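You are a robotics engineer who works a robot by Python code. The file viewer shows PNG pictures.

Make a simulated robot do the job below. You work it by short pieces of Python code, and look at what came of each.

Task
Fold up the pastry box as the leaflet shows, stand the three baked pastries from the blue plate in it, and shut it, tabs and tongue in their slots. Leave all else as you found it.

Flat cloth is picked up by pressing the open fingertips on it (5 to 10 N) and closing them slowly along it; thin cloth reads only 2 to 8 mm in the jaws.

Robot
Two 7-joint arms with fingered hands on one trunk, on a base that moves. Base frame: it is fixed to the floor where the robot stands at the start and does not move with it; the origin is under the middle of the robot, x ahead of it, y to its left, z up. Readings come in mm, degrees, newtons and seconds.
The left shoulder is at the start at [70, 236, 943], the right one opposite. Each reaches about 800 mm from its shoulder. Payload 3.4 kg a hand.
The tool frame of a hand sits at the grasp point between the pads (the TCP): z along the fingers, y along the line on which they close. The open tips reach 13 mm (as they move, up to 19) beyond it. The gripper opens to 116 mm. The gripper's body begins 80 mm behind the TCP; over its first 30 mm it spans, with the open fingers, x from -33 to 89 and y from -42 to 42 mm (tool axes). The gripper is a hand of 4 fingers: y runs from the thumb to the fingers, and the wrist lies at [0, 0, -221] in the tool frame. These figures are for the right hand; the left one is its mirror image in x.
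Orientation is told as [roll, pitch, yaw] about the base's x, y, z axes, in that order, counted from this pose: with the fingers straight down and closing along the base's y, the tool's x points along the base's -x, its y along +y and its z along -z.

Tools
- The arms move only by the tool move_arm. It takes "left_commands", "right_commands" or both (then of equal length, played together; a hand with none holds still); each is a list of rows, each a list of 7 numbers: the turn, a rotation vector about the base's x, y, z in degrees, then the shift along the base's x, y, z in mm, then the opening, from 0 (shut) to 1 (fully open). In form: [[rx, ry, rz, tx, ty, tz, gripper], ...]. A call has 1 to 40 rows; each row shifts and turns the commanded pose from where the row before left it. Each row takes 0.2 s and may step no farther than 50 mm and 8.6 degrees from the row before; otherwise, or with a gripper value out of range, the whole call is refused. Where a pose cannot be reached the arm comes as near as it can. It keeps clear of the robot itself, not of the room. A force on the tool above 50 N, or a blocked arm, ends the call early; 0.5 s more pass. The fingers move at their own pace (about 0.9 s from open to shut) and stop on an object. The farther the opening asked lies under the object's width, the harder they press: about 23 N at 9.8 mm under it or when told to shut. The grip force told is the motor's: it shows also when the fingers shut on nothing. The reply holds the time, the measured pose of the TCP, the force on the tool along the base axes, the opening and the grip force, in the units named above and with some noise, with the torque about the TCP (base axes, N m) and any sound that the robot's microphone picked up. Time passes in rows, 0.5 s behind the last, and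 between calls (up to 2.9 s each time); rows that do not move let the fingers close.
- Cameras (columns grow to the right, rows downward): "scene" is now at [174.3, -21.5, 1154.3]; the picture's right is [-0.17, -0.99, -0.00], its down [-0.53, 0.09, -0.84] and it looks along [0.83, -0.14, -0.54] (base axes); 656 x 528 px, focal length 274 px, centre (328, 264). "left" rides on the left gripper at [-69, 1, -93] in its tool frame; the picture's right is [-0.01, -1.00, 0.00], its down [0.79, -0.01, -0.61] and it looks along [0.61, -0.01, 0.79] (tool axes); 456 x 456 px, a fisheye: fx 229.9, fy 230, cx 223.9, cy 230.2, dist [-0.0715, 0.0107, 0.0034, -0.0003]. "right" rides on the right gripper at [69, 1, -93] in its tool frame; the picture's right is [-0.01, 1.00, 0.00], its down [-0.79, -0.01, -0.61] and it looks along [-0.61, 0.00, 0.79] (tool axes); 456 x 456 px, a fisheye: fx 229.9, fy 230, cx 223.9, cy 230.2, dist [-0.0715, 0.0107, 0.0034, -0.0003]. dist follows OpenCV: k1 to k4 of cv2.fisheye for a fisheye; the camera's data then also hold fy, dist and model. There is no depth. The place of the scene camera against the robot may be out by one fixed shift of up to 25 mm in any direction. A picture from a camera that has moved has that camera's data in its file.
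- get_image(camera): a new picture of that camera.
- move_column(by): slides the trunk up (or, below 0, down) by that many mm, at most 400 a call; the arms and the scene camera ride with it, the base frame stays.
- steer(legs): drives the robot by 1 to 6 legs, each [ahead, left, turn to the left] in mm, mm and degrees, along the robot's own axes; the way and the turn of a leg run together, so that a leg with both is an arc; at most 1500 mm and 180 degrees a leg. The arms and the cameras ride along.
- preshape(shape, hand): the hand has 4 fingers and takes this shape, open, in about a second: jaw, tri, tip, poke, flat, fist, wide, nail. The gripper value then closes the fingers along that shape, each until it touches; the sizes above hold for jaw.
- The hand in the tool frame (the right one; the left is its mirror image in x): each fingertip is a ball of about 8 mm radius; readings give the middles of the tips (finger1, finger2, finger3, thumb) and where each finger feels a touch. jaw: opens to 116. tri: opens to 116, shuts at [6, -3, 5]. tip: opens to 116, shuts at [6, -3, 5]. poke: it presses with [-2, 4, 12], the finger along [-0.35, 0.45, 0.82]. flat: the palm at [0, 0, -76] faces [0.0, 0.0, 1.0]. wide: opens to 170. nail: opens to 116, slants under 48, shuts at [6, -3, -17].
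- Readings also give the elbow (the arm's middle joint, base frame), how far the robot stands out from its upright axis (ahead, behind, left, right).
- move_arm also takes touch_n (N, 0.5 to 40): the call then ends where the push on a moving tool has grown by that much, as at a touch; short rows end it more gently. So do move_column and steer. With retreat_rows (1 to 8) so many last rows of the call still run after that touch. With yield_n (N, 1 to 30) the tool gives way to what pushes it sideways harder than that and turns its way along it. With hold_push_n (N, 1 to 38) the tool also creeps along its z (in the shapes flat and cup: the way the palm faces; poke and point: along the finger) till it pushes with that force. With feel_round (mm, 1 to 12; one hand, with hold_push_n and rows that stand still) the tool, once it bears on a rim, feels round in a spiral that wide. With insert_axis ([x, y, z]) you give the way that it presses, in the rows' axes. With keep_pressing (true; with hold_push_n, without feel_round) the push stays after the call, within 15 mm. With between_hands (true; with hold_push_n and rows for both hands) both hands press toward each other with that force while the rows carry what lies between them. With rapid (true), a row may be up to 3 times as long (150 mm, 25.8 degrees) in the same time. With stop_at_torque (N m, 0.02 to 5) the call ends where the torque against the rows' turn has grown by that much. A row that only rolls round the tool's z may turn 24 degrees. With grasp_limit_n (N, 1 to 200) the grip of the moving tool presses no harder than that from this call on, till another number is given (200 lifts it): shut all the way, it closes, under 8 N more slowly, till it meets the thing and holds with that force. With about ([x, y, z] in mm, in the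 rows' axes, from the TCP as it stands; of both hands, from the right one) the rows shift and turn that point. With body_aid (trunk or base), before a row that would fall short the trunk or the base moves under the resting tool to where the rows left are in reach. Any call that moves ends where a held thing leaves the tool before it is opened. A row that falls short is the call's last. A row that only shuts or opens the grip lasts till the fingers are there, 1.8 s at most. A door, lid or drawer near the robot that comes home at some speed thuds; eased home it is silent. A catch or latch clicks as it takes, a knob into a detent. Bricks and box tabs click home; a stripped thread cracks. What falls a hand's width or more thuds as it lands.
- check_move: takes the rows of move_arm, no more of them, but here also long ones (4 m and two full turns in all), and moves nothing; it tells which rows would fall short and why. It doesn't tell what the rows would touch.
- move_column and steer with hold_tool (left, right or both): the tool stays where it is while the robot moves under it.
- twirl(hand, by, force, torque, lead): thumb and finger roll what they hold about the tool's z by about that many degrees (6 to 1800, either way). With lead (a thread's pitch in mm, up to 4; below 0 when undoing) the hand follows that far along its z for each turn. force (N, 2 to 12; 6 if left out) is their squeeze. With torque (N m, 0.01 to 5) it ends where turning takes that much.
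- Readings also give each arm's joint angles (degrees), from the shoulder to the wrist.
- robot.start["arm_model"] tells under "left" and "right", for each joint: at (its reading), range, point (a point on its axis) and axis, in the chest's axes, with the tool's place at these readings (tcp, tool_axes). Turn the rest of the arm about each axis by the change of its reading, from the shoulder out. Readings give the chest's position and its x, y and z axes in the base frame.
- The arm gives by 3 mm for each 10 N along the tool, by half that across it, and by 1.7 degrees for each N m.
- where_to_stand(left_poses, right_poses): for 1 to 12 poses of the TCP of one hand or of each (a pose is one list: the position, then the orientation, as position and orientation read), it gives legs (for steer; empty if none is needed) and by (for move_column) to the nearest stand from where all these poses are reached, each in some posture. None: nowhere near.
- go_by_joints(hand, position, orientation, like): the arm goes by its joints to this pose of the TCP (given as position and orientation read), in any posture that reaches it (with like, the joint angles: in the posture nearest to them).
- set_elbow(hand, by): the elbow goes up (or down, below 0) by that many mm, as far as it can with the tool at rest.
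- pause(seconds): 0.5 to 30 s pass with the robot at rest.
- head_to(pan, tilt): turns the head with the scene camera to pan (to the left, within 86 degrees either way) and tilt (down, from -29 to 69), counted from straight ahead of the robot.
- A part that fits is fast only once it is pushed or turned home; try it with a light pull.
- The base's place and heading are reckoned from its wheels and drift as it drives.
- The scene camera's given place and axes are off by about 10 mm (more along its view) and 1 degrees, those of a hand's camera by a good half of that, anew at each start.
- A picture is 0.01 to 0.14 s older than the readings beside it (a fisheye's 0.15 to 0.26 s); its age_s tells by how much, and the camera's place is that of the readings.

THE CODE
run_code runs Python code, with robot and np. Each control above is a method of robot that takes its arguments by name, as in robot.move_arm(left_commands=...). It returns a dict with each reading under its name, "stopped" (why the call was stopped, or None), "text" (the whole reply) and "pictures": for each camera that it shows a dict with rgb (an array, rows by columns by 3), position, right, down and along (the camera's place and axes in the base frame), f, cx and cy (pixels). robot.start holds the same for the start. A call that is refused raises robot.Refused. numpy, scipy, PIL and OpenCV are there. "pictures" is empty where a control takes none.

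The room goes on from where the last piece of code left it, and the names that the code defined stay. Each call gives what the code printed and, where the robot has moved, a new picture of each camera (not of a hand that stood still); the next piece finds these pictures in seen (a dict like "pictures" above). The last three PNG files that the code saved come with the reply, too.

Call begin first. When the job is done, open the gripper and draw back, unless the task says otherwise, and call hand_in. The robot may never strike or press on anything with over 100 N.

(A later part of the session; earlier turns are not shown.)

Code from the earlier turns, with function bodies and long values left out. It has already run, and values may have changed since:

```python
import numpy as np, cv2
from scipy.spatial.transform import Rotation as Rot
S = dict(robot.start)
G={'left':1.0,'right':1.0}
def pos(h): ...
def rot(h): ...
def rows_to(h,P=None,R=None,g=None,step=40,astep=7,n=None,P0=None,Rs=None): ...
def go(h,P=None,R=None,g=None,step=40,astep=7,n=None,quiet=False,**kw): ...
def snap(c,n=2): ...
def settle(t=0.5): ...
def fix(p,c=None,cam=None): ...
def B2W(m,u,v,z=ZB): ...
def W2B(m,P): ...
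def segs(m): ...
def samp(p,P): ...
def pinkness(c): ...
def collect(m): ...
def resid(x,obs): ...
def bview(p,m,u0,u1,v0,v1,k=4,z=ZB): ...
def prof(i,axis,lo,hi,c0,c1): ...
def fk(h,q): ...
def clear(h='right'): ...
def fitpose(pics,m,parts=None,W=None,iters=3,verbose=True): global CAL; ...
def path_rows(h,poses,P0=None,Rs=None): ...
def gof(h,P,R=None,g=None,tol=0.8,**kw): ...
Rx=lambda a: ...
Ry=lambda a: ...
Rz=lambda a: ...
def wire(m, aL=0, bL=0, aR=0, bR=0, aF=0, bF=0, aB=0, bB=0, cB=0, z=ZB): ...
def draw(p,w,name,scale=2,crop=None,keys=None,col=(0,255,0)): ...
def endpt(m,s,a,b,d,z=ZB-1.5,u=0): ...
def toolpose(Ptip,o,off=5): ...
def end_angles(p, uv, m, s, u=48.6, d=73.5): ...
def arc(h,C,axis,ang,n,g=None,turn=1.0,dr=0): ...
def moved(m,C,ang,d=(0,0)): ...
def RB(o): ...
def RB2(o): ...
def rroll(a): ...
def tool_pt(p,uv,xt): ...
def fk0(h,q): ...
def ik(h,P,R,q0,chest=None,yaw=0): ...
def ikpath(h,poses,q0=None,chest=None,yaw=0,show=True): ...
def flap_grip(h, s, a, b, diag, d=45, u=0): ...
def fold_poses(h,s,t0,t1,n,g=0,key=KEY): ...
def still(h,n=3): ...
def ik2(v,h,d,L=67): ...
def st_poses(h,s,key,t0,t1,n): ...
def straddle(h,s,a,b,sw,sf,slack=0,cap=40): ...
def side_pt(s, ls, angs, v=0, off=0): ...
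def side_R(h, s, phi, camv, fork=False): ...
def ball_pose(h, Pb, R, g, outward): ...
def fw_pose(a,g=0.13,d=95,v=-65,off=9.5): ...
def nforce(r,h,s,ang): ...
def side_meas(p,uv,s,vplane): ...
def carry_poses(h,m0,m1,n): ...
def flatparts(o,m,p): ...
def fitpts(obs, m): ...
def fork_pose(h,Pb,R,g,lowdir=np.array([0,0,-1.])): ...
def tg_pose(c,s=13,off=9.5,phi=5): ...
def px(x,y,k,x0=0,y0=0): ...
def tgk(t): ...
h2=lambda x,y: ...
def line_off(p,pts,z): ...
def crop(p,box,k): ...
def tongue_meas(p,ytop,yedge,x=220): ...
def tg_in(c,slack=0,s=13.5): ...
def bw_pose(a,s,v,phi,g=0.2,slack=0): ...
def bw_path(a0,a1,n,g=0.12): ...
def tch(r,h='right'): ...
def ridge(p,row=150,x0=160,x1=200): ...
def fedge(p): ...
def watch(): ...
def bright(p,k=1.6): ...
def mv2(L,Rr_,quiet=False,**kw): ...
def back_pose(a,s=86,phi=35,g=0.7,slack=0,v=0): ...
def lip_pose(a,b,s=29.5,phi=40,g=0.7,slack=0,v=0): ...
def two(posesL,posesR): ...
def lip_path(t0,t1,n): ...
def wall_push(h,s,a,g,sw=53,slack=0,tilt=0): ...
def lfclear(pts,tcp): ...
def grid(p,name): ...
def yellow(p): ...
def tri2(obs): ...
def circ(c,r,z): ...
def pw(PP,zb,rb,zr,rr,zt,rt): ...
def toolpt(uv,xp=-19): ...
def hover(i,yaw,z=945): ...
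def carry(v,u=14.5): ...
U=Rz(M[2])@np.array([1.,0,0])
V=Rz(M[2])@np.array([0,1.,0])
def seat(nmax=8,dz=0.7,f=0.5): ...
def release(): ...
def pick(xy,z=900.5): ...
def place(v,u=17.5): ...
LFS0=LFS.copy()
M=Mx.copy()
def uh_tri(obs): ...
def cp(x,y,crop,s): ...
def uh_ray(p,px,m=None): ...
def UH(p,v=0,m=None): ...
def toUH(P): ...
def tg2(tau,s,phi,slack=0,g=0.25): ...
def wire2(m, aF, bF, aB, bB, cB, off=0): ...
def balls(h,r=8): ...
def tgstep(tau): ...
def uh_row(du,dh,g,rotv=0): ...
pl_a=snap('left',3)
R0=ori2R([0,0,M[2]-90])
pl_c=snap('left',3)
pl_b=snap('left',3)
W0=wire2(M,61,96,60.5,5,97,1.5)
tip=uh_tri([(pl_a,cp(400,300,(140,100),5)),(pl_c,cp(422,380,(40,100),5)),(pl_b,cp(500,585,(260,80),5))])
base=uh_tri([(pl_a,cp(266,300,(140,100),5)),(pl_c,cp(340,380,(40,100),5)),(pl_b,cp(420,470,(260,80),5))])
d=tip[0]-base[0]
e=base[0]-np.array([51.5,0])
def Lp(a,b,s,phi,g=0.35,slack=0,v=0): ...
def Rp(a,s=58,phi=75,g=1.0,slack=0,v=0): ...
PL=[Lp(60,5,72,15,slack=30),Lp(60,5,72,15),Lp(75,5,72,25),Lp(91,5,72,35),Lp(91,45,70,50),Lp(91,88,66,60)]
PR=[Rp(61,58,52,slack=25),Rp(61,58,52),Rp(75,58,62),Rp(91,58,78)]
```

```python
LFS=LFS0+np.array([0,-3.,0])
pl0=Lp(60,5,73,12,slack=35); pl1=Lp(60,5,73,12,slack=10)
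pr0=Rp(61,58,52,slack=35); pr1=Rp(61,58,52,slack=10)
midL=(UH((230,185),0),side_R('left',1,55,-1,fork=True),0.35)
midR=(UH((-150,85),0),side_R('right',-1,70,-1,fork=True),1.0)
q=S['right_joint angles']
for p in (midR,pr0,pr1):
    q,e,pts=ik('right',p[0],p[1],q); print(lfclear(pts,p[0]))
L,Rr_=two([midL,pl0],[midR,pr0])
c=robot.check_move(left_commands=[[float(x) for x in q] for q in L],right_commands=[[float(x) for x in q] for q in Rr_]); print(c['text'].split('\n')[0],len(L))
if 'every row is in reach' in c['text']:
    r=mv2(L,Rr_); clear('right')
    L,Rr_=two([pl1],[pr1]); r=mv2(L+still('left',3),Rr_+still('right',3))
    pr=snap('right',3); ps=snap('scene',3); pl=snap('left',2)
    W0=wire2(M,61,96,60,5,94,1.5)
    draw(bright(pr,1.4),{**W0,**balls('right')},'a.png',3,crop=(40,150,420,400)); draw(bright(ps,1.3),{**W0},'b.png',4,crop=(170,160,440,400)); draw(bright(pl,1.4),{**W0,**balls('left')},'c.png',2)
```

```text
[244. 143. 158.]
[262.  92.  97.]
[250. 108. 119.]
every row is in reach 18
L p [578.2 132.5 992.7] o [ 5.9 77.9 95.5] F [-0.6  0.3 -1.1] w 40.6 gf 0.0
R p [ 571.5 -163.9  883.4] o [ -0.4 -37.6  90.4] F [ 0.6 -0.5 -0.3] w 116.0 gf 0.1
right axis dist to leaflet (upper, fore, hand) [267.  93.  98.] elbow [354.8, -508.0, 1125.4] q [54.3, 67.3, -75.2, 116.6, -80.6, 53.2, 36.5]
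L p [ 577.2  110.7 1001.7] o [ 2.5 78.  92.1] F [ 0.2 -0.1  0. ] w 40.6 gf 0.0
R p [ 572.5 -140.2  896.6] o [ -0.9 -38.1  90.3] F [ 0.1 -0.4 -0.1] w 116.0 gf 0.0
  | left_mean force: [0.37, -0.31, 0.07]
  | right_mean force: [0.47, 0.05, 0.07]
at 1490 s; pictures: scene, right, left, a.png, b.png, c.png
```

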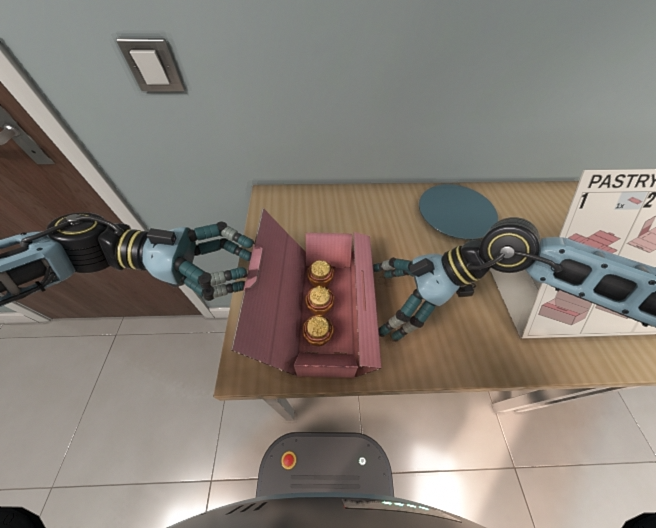

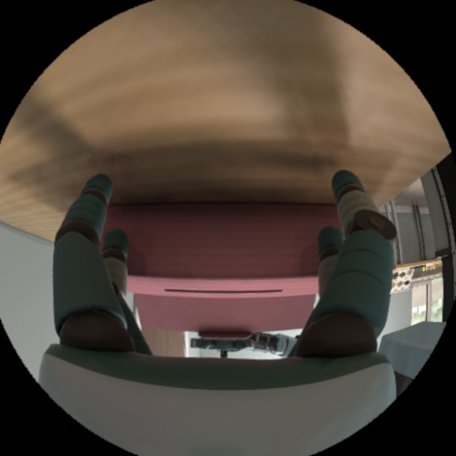

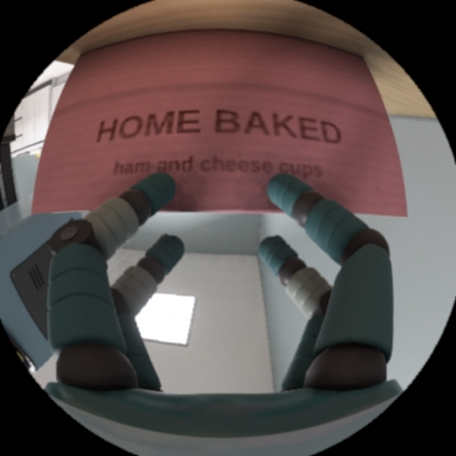

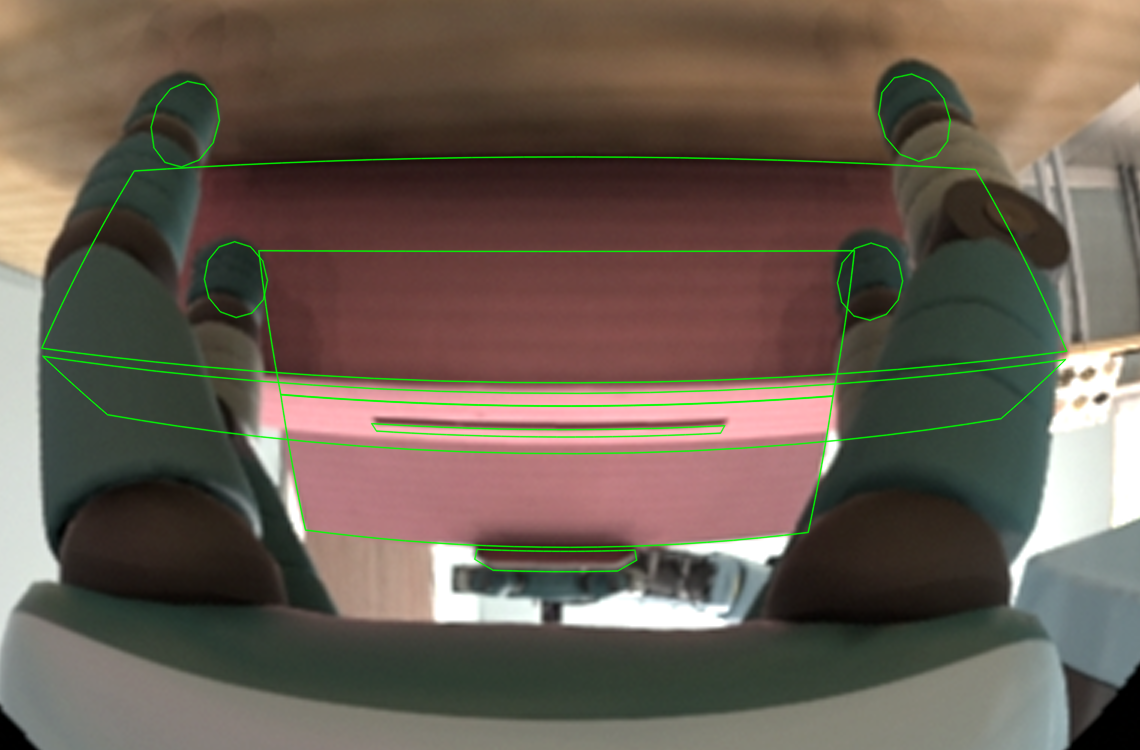

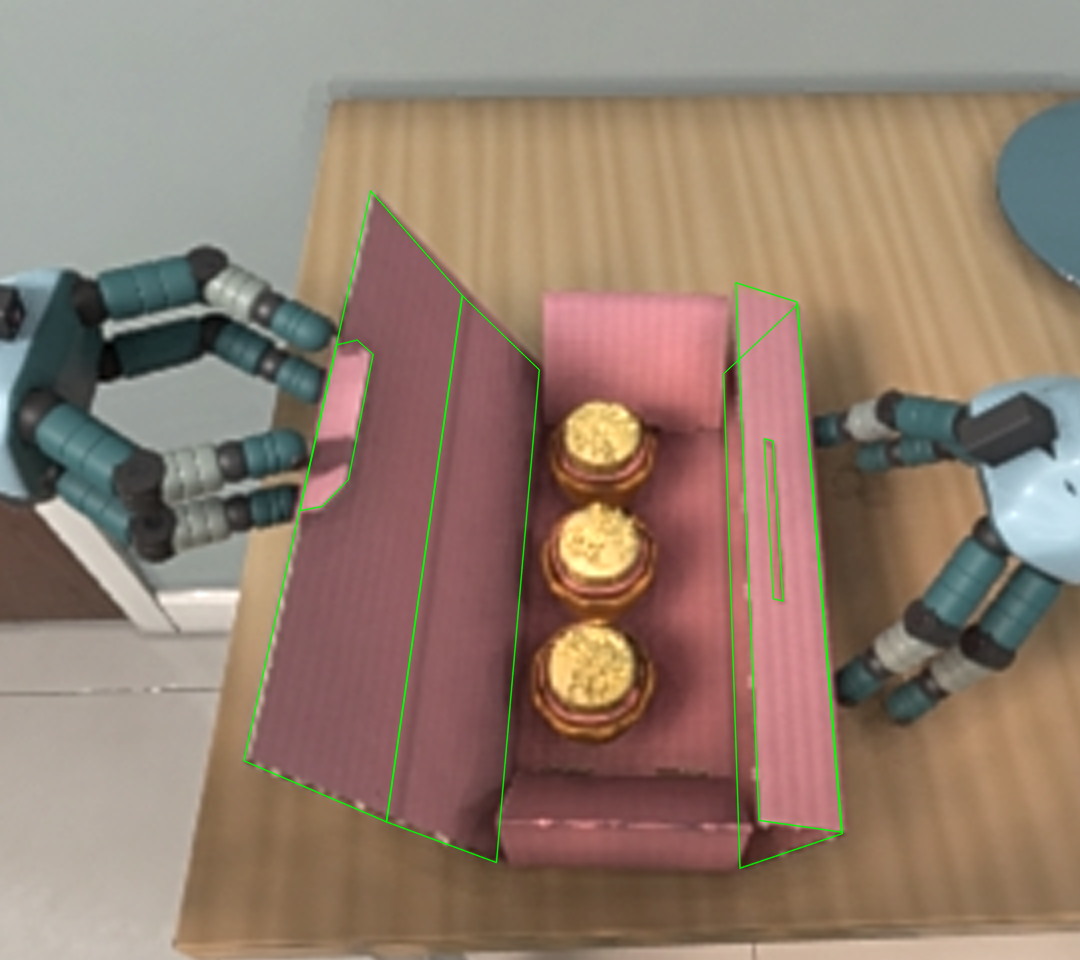

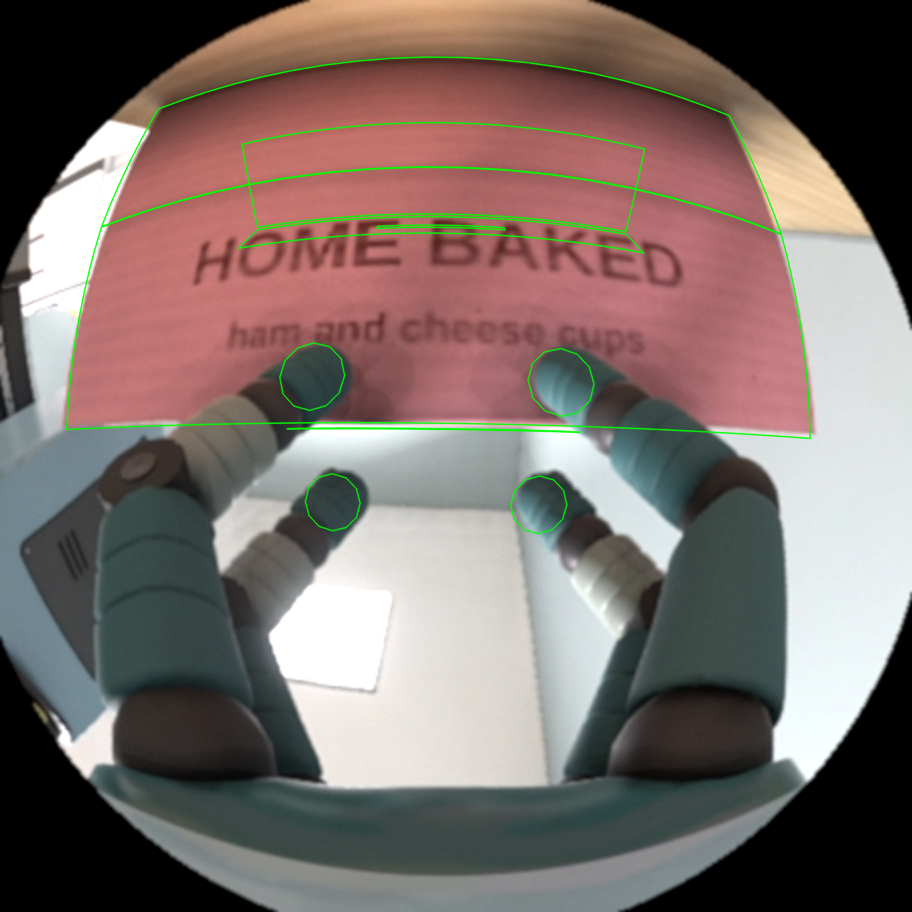

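```python
def avgpose(n=4):
    A={'left':[],'right':[]};Rs={'left':[],'right':[]};F={'left':[],'right':[]}
    for i in range(n):
        r=settle(0.5)
        for h in A: A[h].append(pos(h)); Rs[h].append(rot(h)); F[h].append(r[h+'_mean force'])
    return {h:(np.mean(A[h],0),Rot.from_matrix(np.array(Rs[h])).mean().as_matrix(),G[h]) for h in A},{h:np.mean(F[h],0) for h in A}
NOM,F0=avgpose(5); print(F0)
def fuh(r,h): 
    f=np.array(r[h+'_mean force']); return np.round([f@U,f@V,f[2]],2)
def step2(pL=None,pR=None,n=None,hold=3,tag='',**kw):
    # pL,pR: lists of poses; rows from the nominal (commanded) poses
    pL=pL or [NOM['left']]*len(pR); pR=pR or [NOM['right']]*len(pL); L=[];Rr=[]
    a0,b0=NOM['left'],NOM['right']
    for a,b in zip(pL,pR):
        k=n or max(len(rows_to('left',*a,step=8,astep=4,P0=a0[0],Rs=a0[1])),len(rows_to('right',*b,step=8,astep=4,P0=b0[0],Rs=b0[1])))
        L+=rows_to('left',*a,n=k,P0=a0[0],Rs=a0[1]); Rr+=rows_to('right',*b,n=k,P0=b0[0],Rs=b0[1]); a0,b0=a,b
    L+=[[0,0,0,0,0,0,a0[2]]]*hold; Rr+=[[0,0,0,0,0,0,b0[2]]]*hold
    r=mv2(L,Rr,quiet=True,**kw); NOM['left'],NOM['right']=a0,b0
    fl=fuh(r,'left') if 'left_mean force' in r else None; fr=fuh(r,'right') if 'right_mean force' in r else None
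    print(tag,'L',fl,tch(r,'left'),'R',fr,tch(r,'right'),'err',np.round(toUH(pos('left'))-toUH(a0[0]),1),np.round(toUH(pos('right'))-toUH(b0[0]),1),r['stopped'],r.get('heard'))
    return r
def Lw(a): return Lp(a,5,73-1.0*(a-60)/31,12+(a-60)/31*18)
def Rw(a): return Rp(a,58,52+(a-61)/30*26)
r=step2([Lp(60,5,73,12,slack=2)],[Rp(61,58,52,slack=2)],tag='pre')
for a in (66,72,78,84):
    r=step2([Lw(a-3),Lw(a)],[Rw(a-3),Rw(a)],tag=a)
    if r['stopped'] or max(np.linalg.norm(r['left_mean force']),np.linalg.norm(r['right_mean force']))>6: break
def look(aF,bF,aB,bB,cB=94,n=2):
    global pr,ps,pl
    pr=snap('right',n); ps=snap('scene',n); pl=snap('left',1)
    W0=wire2(M,aF,bF,aB,bB,cB,1.5)
    draw(bright(pr,1.4),W0,'a.png',3,crop=(40,150,420,400)); draw(bright(ps,1.3),{**W0},'b.png',4,crop=(190,160,440,400))
look(a,96,a,5)
```

```text
{'left': array([-0. ,  0. , -0.1]), 'right': array([-0. , -0.1,  0.2])}
pre L [-0.1 -0.3  0.1] ---- R [ 0.1  0.  -0.4] ---- err [ 2.2 -0.3 -1.3] [-0.8 -0.4 -1.7] None None
66 L [ 0.2 -0.1  0.2] ---- R [-0.4  0.3 -0.2] ---- err [ 2.5 -0.4 -0.5] [-0.7 -0.9 -1.6] None None
72 L [-0.  -0.1  0.2] ---- R [-0.6 -0.1 -0.5] --x- err [ 1.7 -1.  -0.3] [ 0.3 -0.9 -1.8] None None
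78 L [0.4 0.3 0.1] ---x R [-1.  -0.3 -0.7] --x- err [ 2.5  1.4 -0.9] [ 1.5 -0.5 -1.6] None None
84 L [ 0.4 -0.2  0.4] ---x R [-1.4 -0.1  0. ] --x- err [ 0.8 -0.3 -1.8] [ 0.3 -1.7 -3. ] None None
at 1501 s; pictures: scene, right, left, a.png, b.png
```

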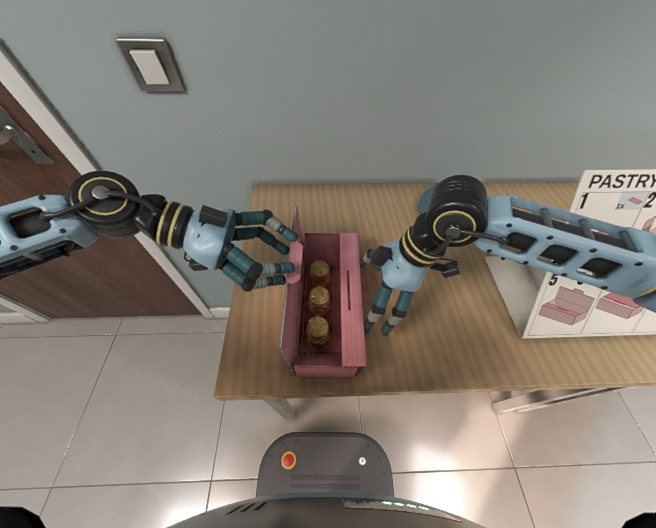

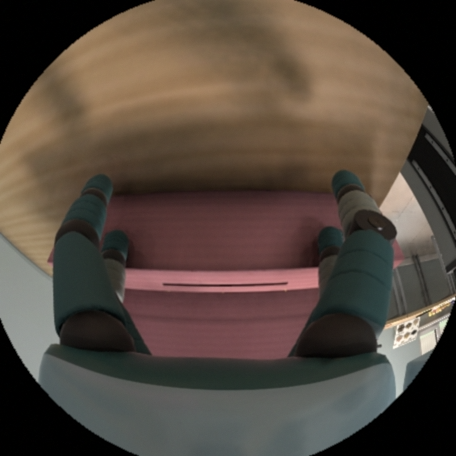

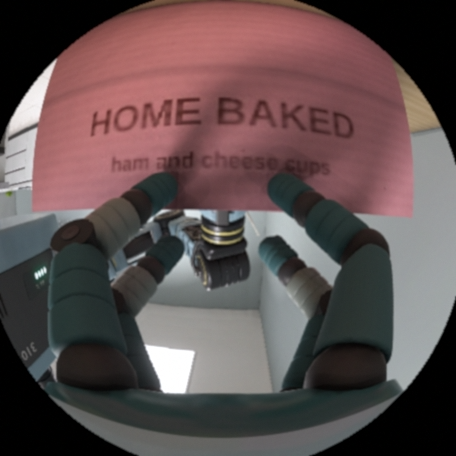

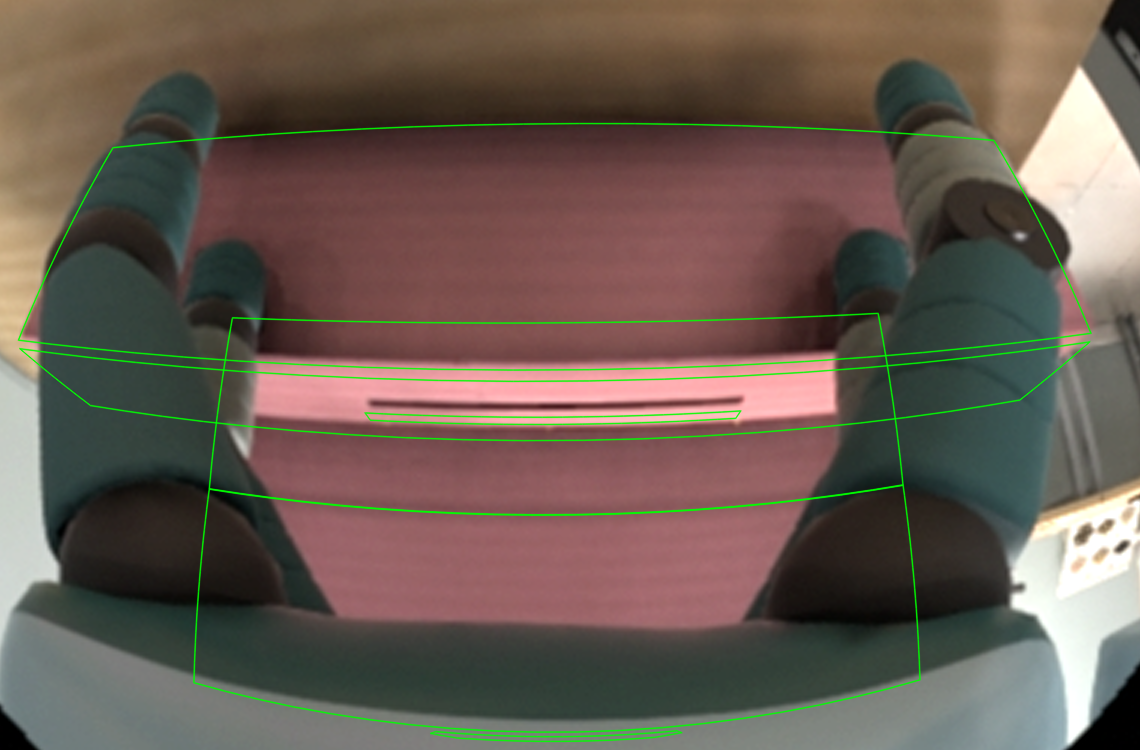

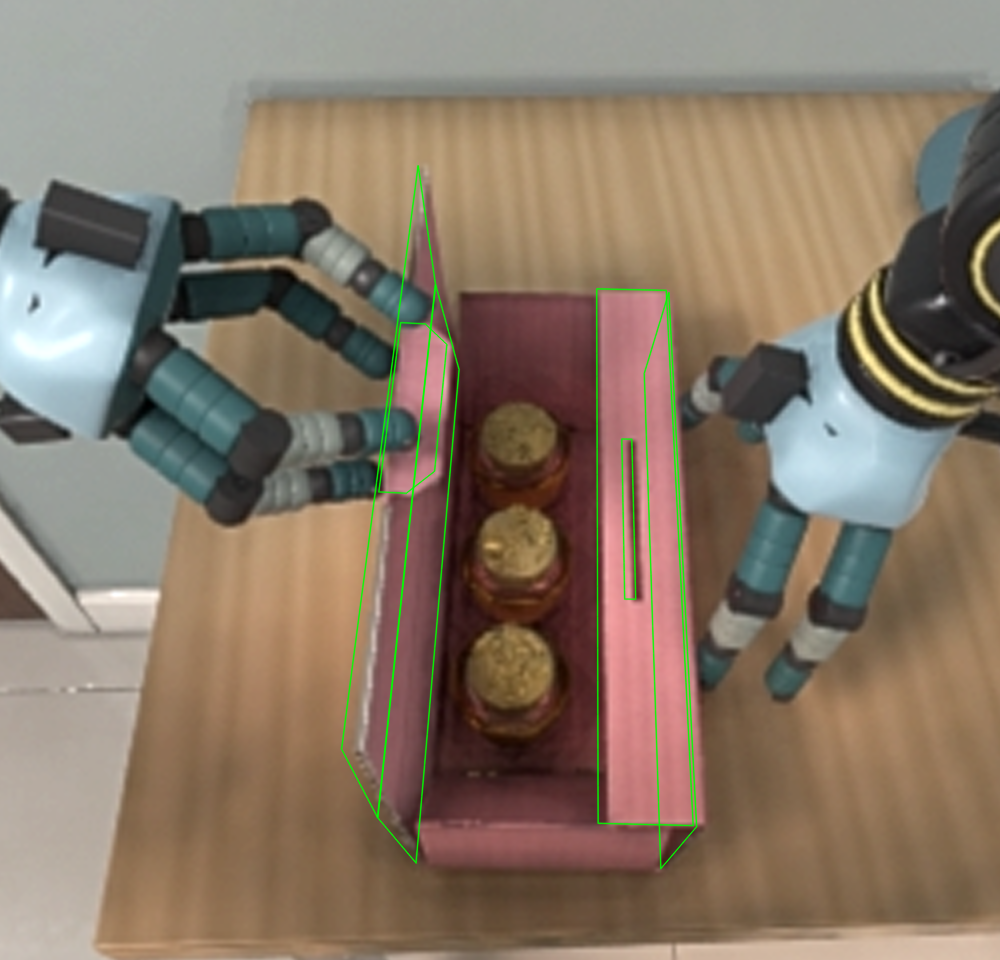

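```python
for a in (87,89,90.5,92):
    r=step2([Lw(a)],[Rw(min(a,91))],n=3,hold=4,tag=a)
    if r['stopped'] or max(np.linalg.norm(r['left_mean force']),np.linalg.norm(r['right_mean force']))>4.5: break
look(min(a,91),89,a,5)
```

```text
87 L [ 0.8  0.1 -0.1] ---x R [-1.6  0.4  0.6] -xx- err [ 2.   0.7 -1.6] [-1.4 -1.  -2.1] None None
89 L [ 0.9 -0.2 -0. ] ---x R [-1.8 -0.3  0.4] -xx- err [ 2.3 -0.5 -1.4] [ 0.9 -0.  -1.8] None None
90.5 L [ 1.2 -0.1  0.8] ---x R [-2.   0.2 -0.6] -xx- err [ 1.3 -0.1 -1. ] [-0.2 -0.5 -3.4] None None
92 L [2.1 0.2 0.3] x--x R [-2.1 -0.2  0.5] -xx- err [ 1.3 -0.3  0. ] [-0.7 -0.6 -3.4] None None
at 1507 s; pictures: scene, right, left, a.png, b.png
```

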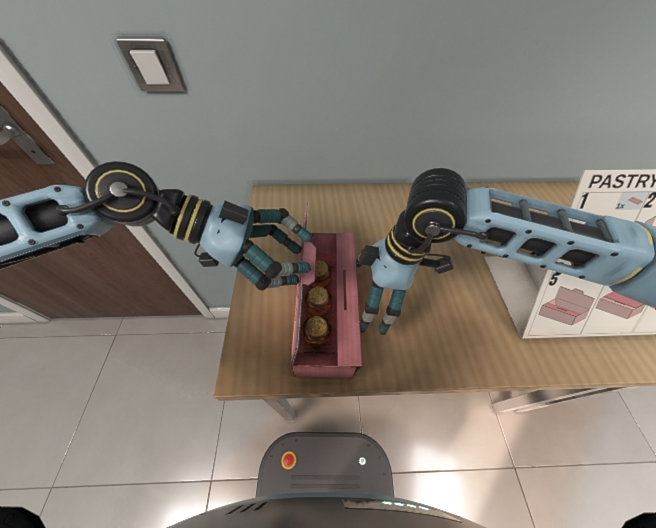

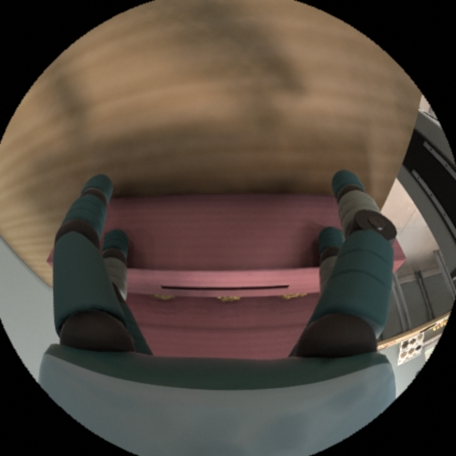

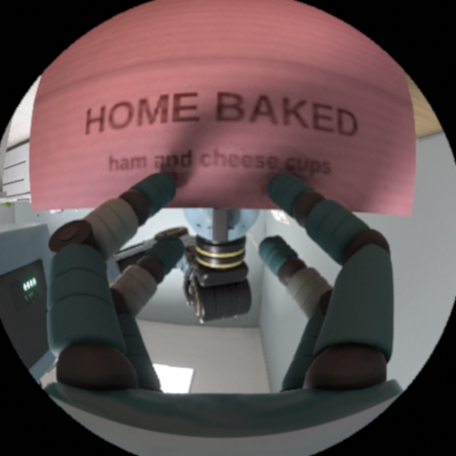

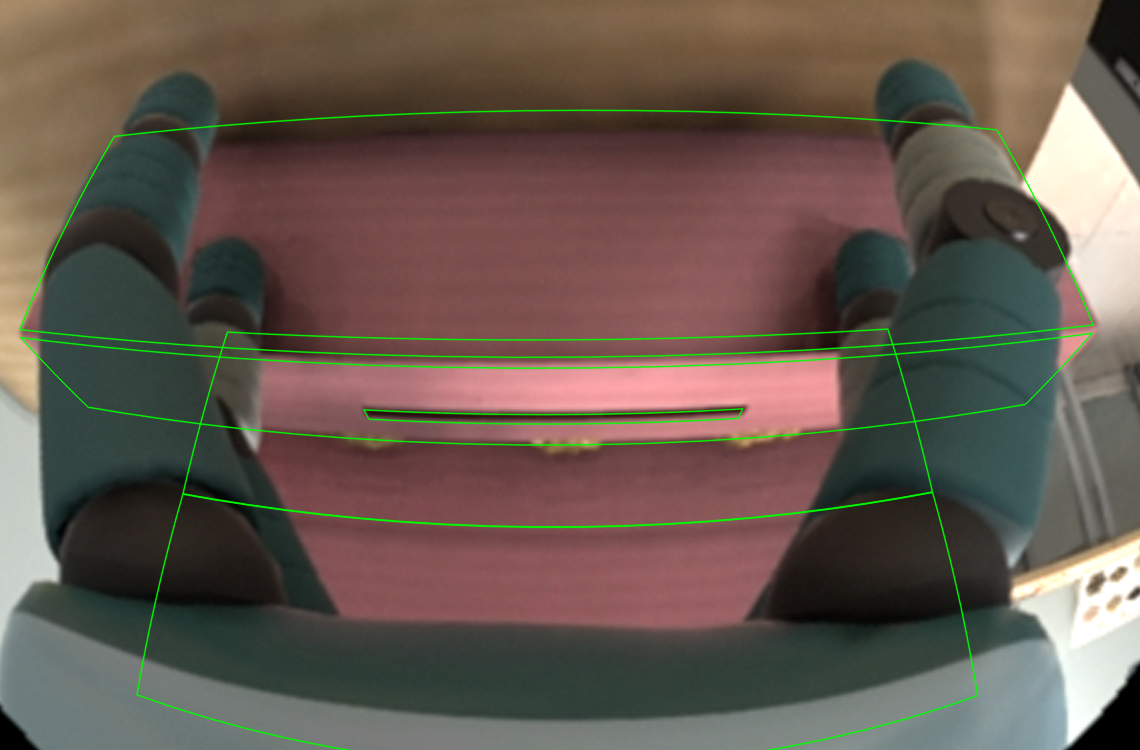

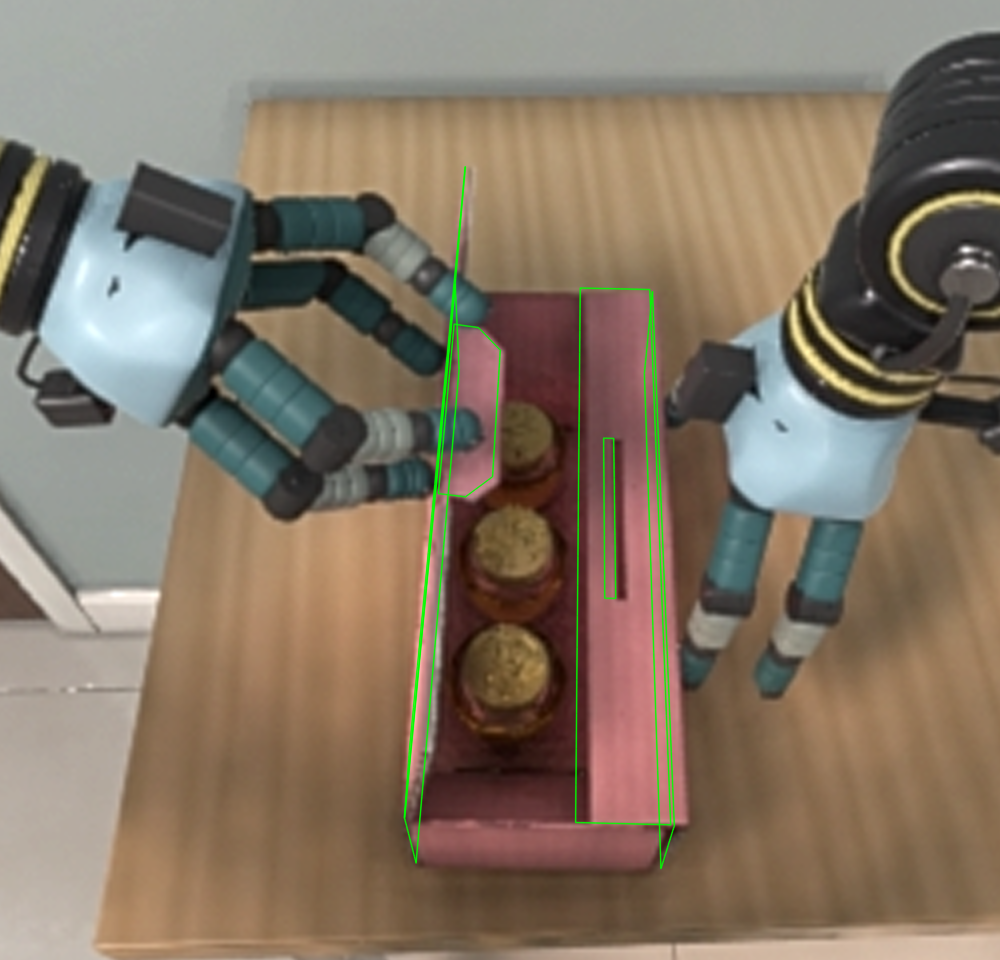

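```python
M0=M.copy(); M[:2]=M[:2]+U[:2]*4
def lidpose(H,th,s,phi,g=0.35,slack=0,v=0):
    t=np.radians(th); b=np.array(H)+s*np.array([np.cos(t),np.sin(t)])+(9.5+slack)*np.array([np.sin(t),-np.cos(t)])
    return fork_pose('left',UH(b,v),side_R('left',1,phi,-1,fork=True),g)
def lball(p):
    P,R,g=p; sg=np.sign(R[:,0]@np.array([0,0,-1.])); return toUH(P+5*R[:,2]+sg*19*R[:,0])
def shift(p,du=0,dh=0,dv=0): return (p[0]+U*du+V*dv+np.array([0,0,dh]),p[1],p[2])
# nominal frame of the left hand includes its +1.5 mm tracking offset
H=np.array([50.2-1.5,73+1.0]); b=lball(NOM['left']); d=np.array([b[0],b[2]])-H
sL=np.sqrt(d@d-9.5**2); th=np.degrees(np.arctan2(d[1],d[0])+np.arctan2(9.5,sL)); phL=30.6
print(b,sL,th)
r=step2(None,[shift(NOM['right'],1.5)],n=2,hold=4,tag='r+1.5')
def lidstep(dth,dph,Tt,k=0.45,pR=None):
    global th,sL,phL,Tl
    ds=-8*np.radians(dth-dph)+np.clip(k*(Tl-Tt),-1.5,1.5)
    ps_=[lidpose(H,th+dth*f,sL+ds*f,phL+dph*f) for f in (0.33,0.67,1)]
    th+=dth; sL+=ds; phL+=dph
    r=step2(ps_,None if pR is None else [pR]*3,n=1,hold=4,tag='th %.0f s %.1f'%(th,sL))
    f=fuh(r,'left'); t=np.radians(th); Tl=f[0]*np.cos(t)+f[2]*np.sin(t); N=f[0]*np.sin(t)-f[2]*np.cos(t); print('      N %.1f T %.1f'%(N,Tl))
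    return r
Tl=0.3
for i in range(4):
    r=lidstep(4,1,1.0)
    if r['stopped'] or r.get('heard') or np.linalg.norm(r['left_mean force'])>6.5: break
look(90,89,91,th-91)
```

```text
[ 45.6  -0.  145.5] 70.93384241671954 100.11069342954144
r+1.5 L [ 1.7 -0.1  0.4] x--x R [-2.1 -0.2  0.1] -xx- err [ 1.4 -0.3  0.1] [ 1.7  0.8 -3.5] None None
th 104 s 70.2 L [ 2.2 -0.1  0.7] ---x R [-2.2 -0.8  0.5] -xx- err [1.2 0.2 1.2] [ 1.5  0.6 -3.5] None None
      N 2.3 T 0.1
th 108 s 69.4 L [ 2.3 -0.1  1.8] ---x R [-1.5 -0.9  0.1] -xx- err [ 2.6  0.  -1. ] [ 1.8  0.9 -3.5] None None
      N 2.7 T 1.0
th 112 s 68.9 L [2.3 0.5 1.3] ---x R [-1.7 -0.3 -0.5] -xx- err [ 2.2 -0.   0.5] [ 1.5  0.9 -3.6] None None
      N 2.6 T 0.3
th 116 s 68.2 L [2.7 0.9 0.9] ---x R [-2.  -0.4 -0.1] -xx- err [ 2.5 -0.9  0.7] [ 1.5  0.9 -3.8] None None
      N 2.8 T -0.3
at 1516 s; pictures: scene, left, a.png, b.png
```

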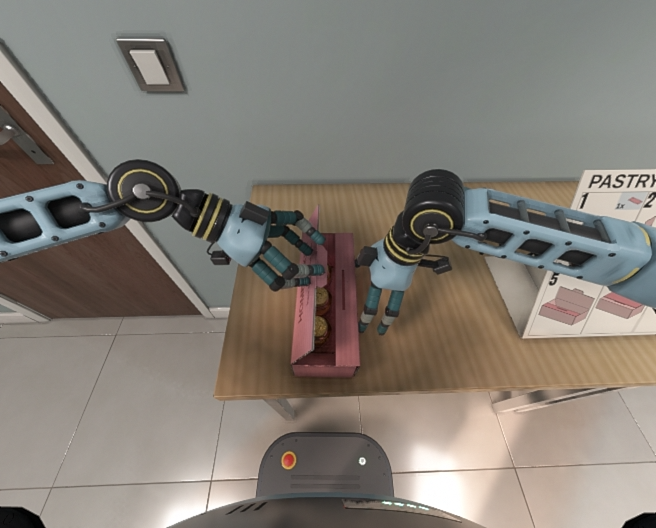

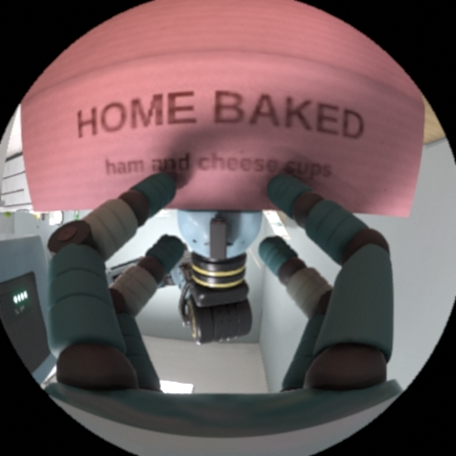

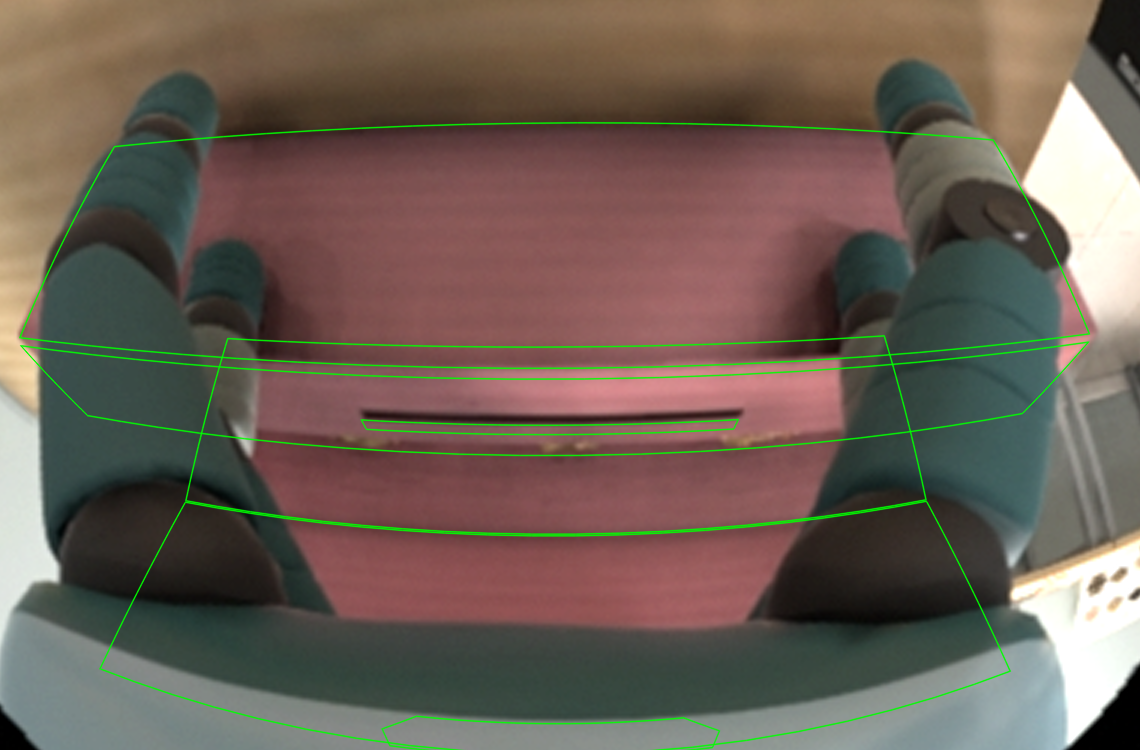

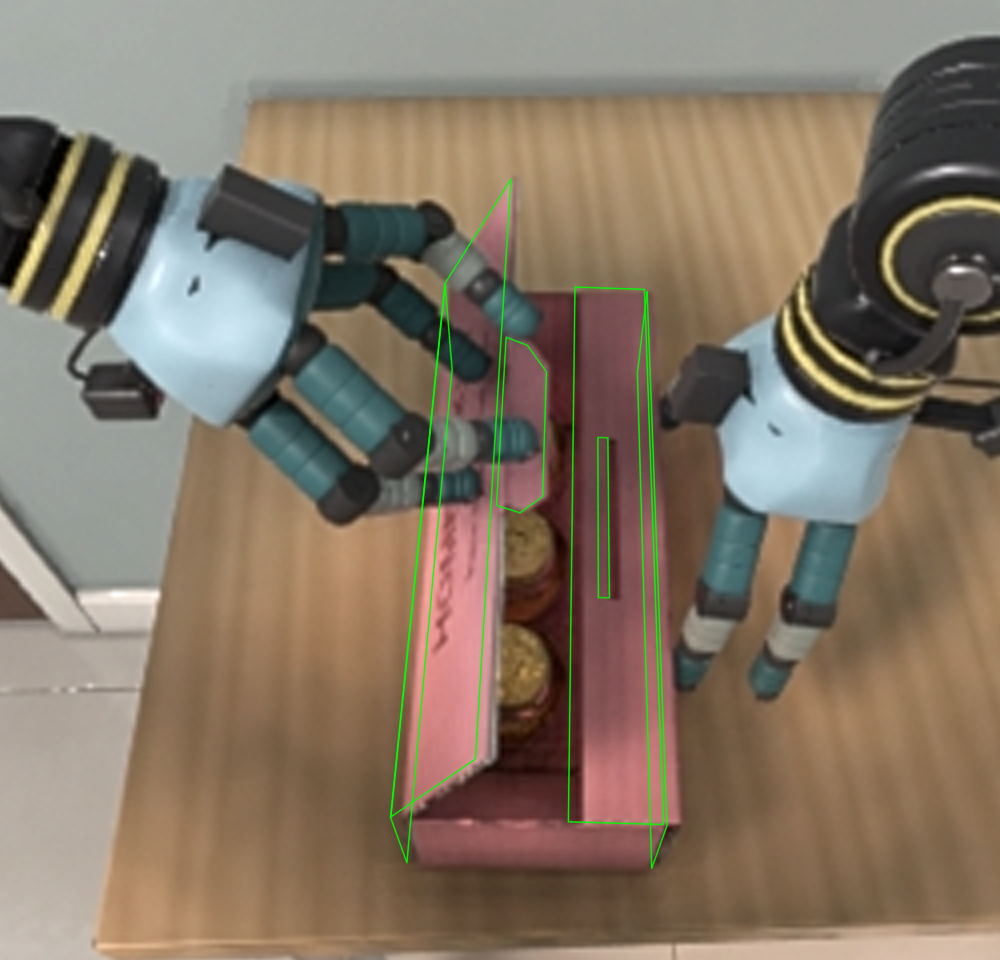

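```python
for i in range(8):
    r=lidstep(5,1.2,0.6 if th<135 else 0.0)
    if r['stopped'] or r.get('heard') or np.linalg.norm(r['left_mean force'])>6: break
look(90,89,91,th-91,n=3)
```

```text
th 121 s 67.3 L [2.4 0.9 1.8] ---x R [-1.7 -0.6 -0. ] -xx- err [ 2.5 -1.6  0.5] [ 1.6  0.9 -3.6] None None
      N 3.0 T 0.3
th 126 s 66.6 L [ 2.  -0.6  2. ] ---x R [-1.2 -0.1  0.3] -xx- err [ 3.8  0.4 -0.6] [ 1.6  0.9 -3.6] None None
      N 2.8 T 0.4
th 131 s 66.0 L [ 3.  -1.   1.9] ---x R [-2.2  0.2 -0.2] -xx- err [ 3.4 -0.8  2.4] [ 1.7  0.8 -3.2] None None
      N 3.5 T -0.6
th 136 s 64.9 L [ 3. -0.  2.] ---x R [-1.9  0.4  0.1] -xx- err [2.1 0.2 0. ] [ 1.6  0.7 -3.2] None None
      N 3.5 T -0.8
th 141 s 64.0 L [1.8 0.7 2.9] ---x R [-1.7 -0.1 -0.1] -xx- err [ 1.3 -1.7 -2.1] [ 1.7  0.8 -3.2] None None
      N 3.4 T 0.4
th 146 s 63.7 L [1.5 0.8 2.5] ---x R [-1.4  0.3 -0.2] -xx- err [ 0.3 -0.5 -0.4] [ 1.5  0.8 -3.1] None None
      N 2.9 T 0.1
th 151 s 63.2 L [1.8 0.7 2.6] ---x R [-1.4 -0.  -0.3] -xx- err [ 2.1 -0.  -0.9] [ 1.6  0.9 -3. ] None None
      N 3.1 T -0.3
th 156 s 62.5 L [1.8 0.5 2.3] ---x R [-1.8  0.1 -0.3] -xx- err [1.3 0.1 1.7] [ 1.5  0.8 -3.1] None None
      N 2.9 T -0.7
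at 1529 s; pictures: scene, left, a.png, b.png
```

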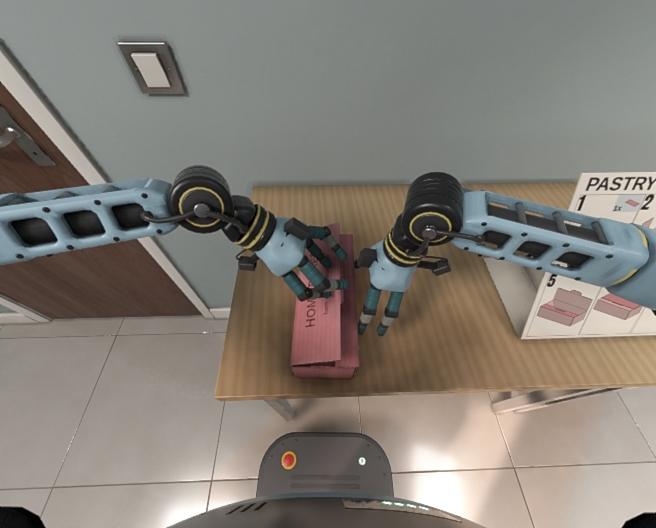

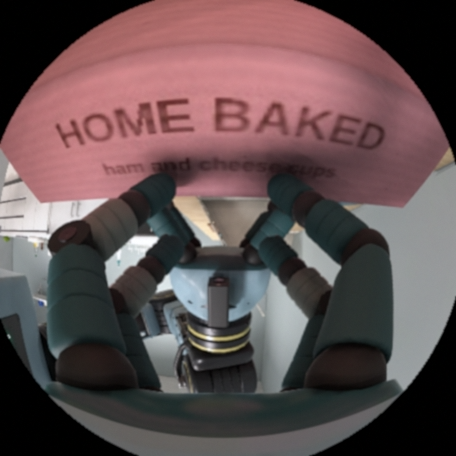

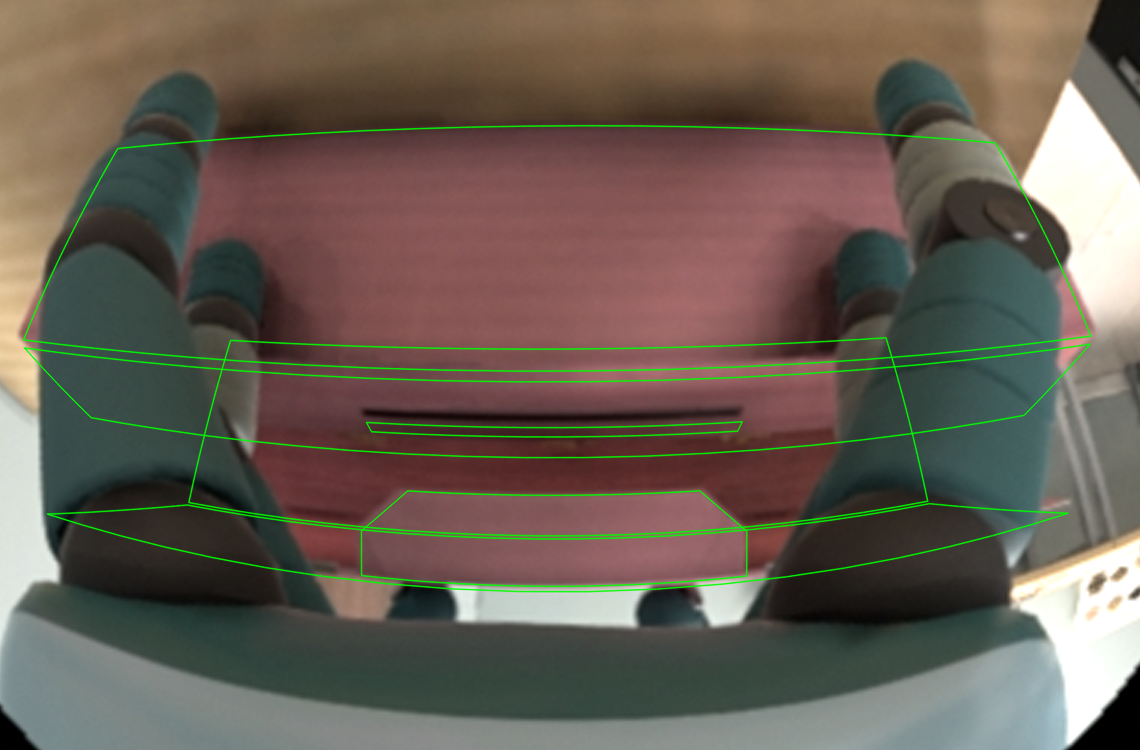

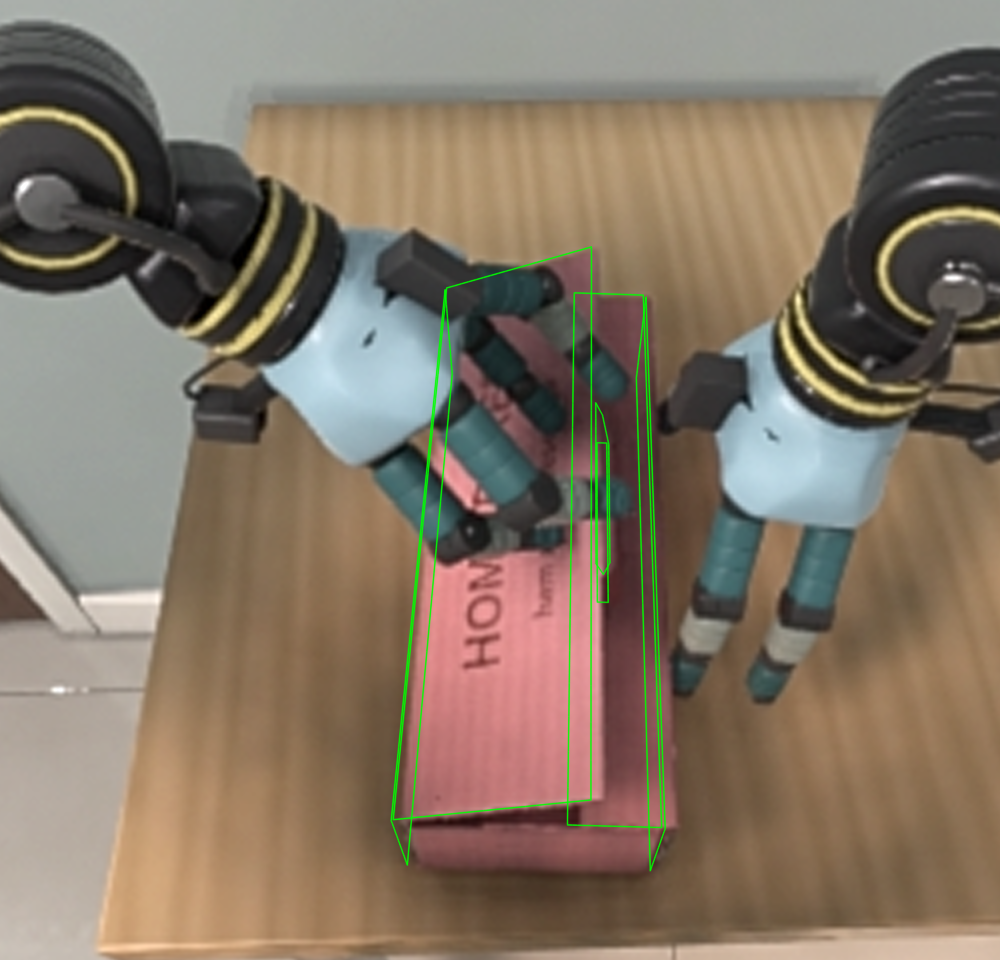

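```python
for i in range(2):
    r=lidstep(4,1.0,0.0)
def look2(n=4,g=1.6):
    global pr,ps
    pr=snap('right',n); ps=snap('scene',n)
    im=bright(pr,g); im=dict(im)
    draw(im,None,'a.png',8,crop=(150,255,305,345)); draw(bright(ps,1.3),None,'b.png',8,crop=(280,215,375,390))
look2()
```

```text
th 160 s 61.8 L [ 1.  -0.1  2.4] ---x R [-1.2  0.4  0.1] -xx- err [ 2.  -0.1  1.7] [ 1.4  0.7 -3.2] None None
      N 2.5 T -0.1
th 164 s 61.3 L [0.8 0.4 2.7] ---x R [-1.7  0.1  0. ] -xx- err [ 1.3 -0.9  1.8] [ 1.3  0.8 -3. ] None None
      N 2.8 T -0.1
at 1532 s; pictures: scene, left, a.png, b.png
```

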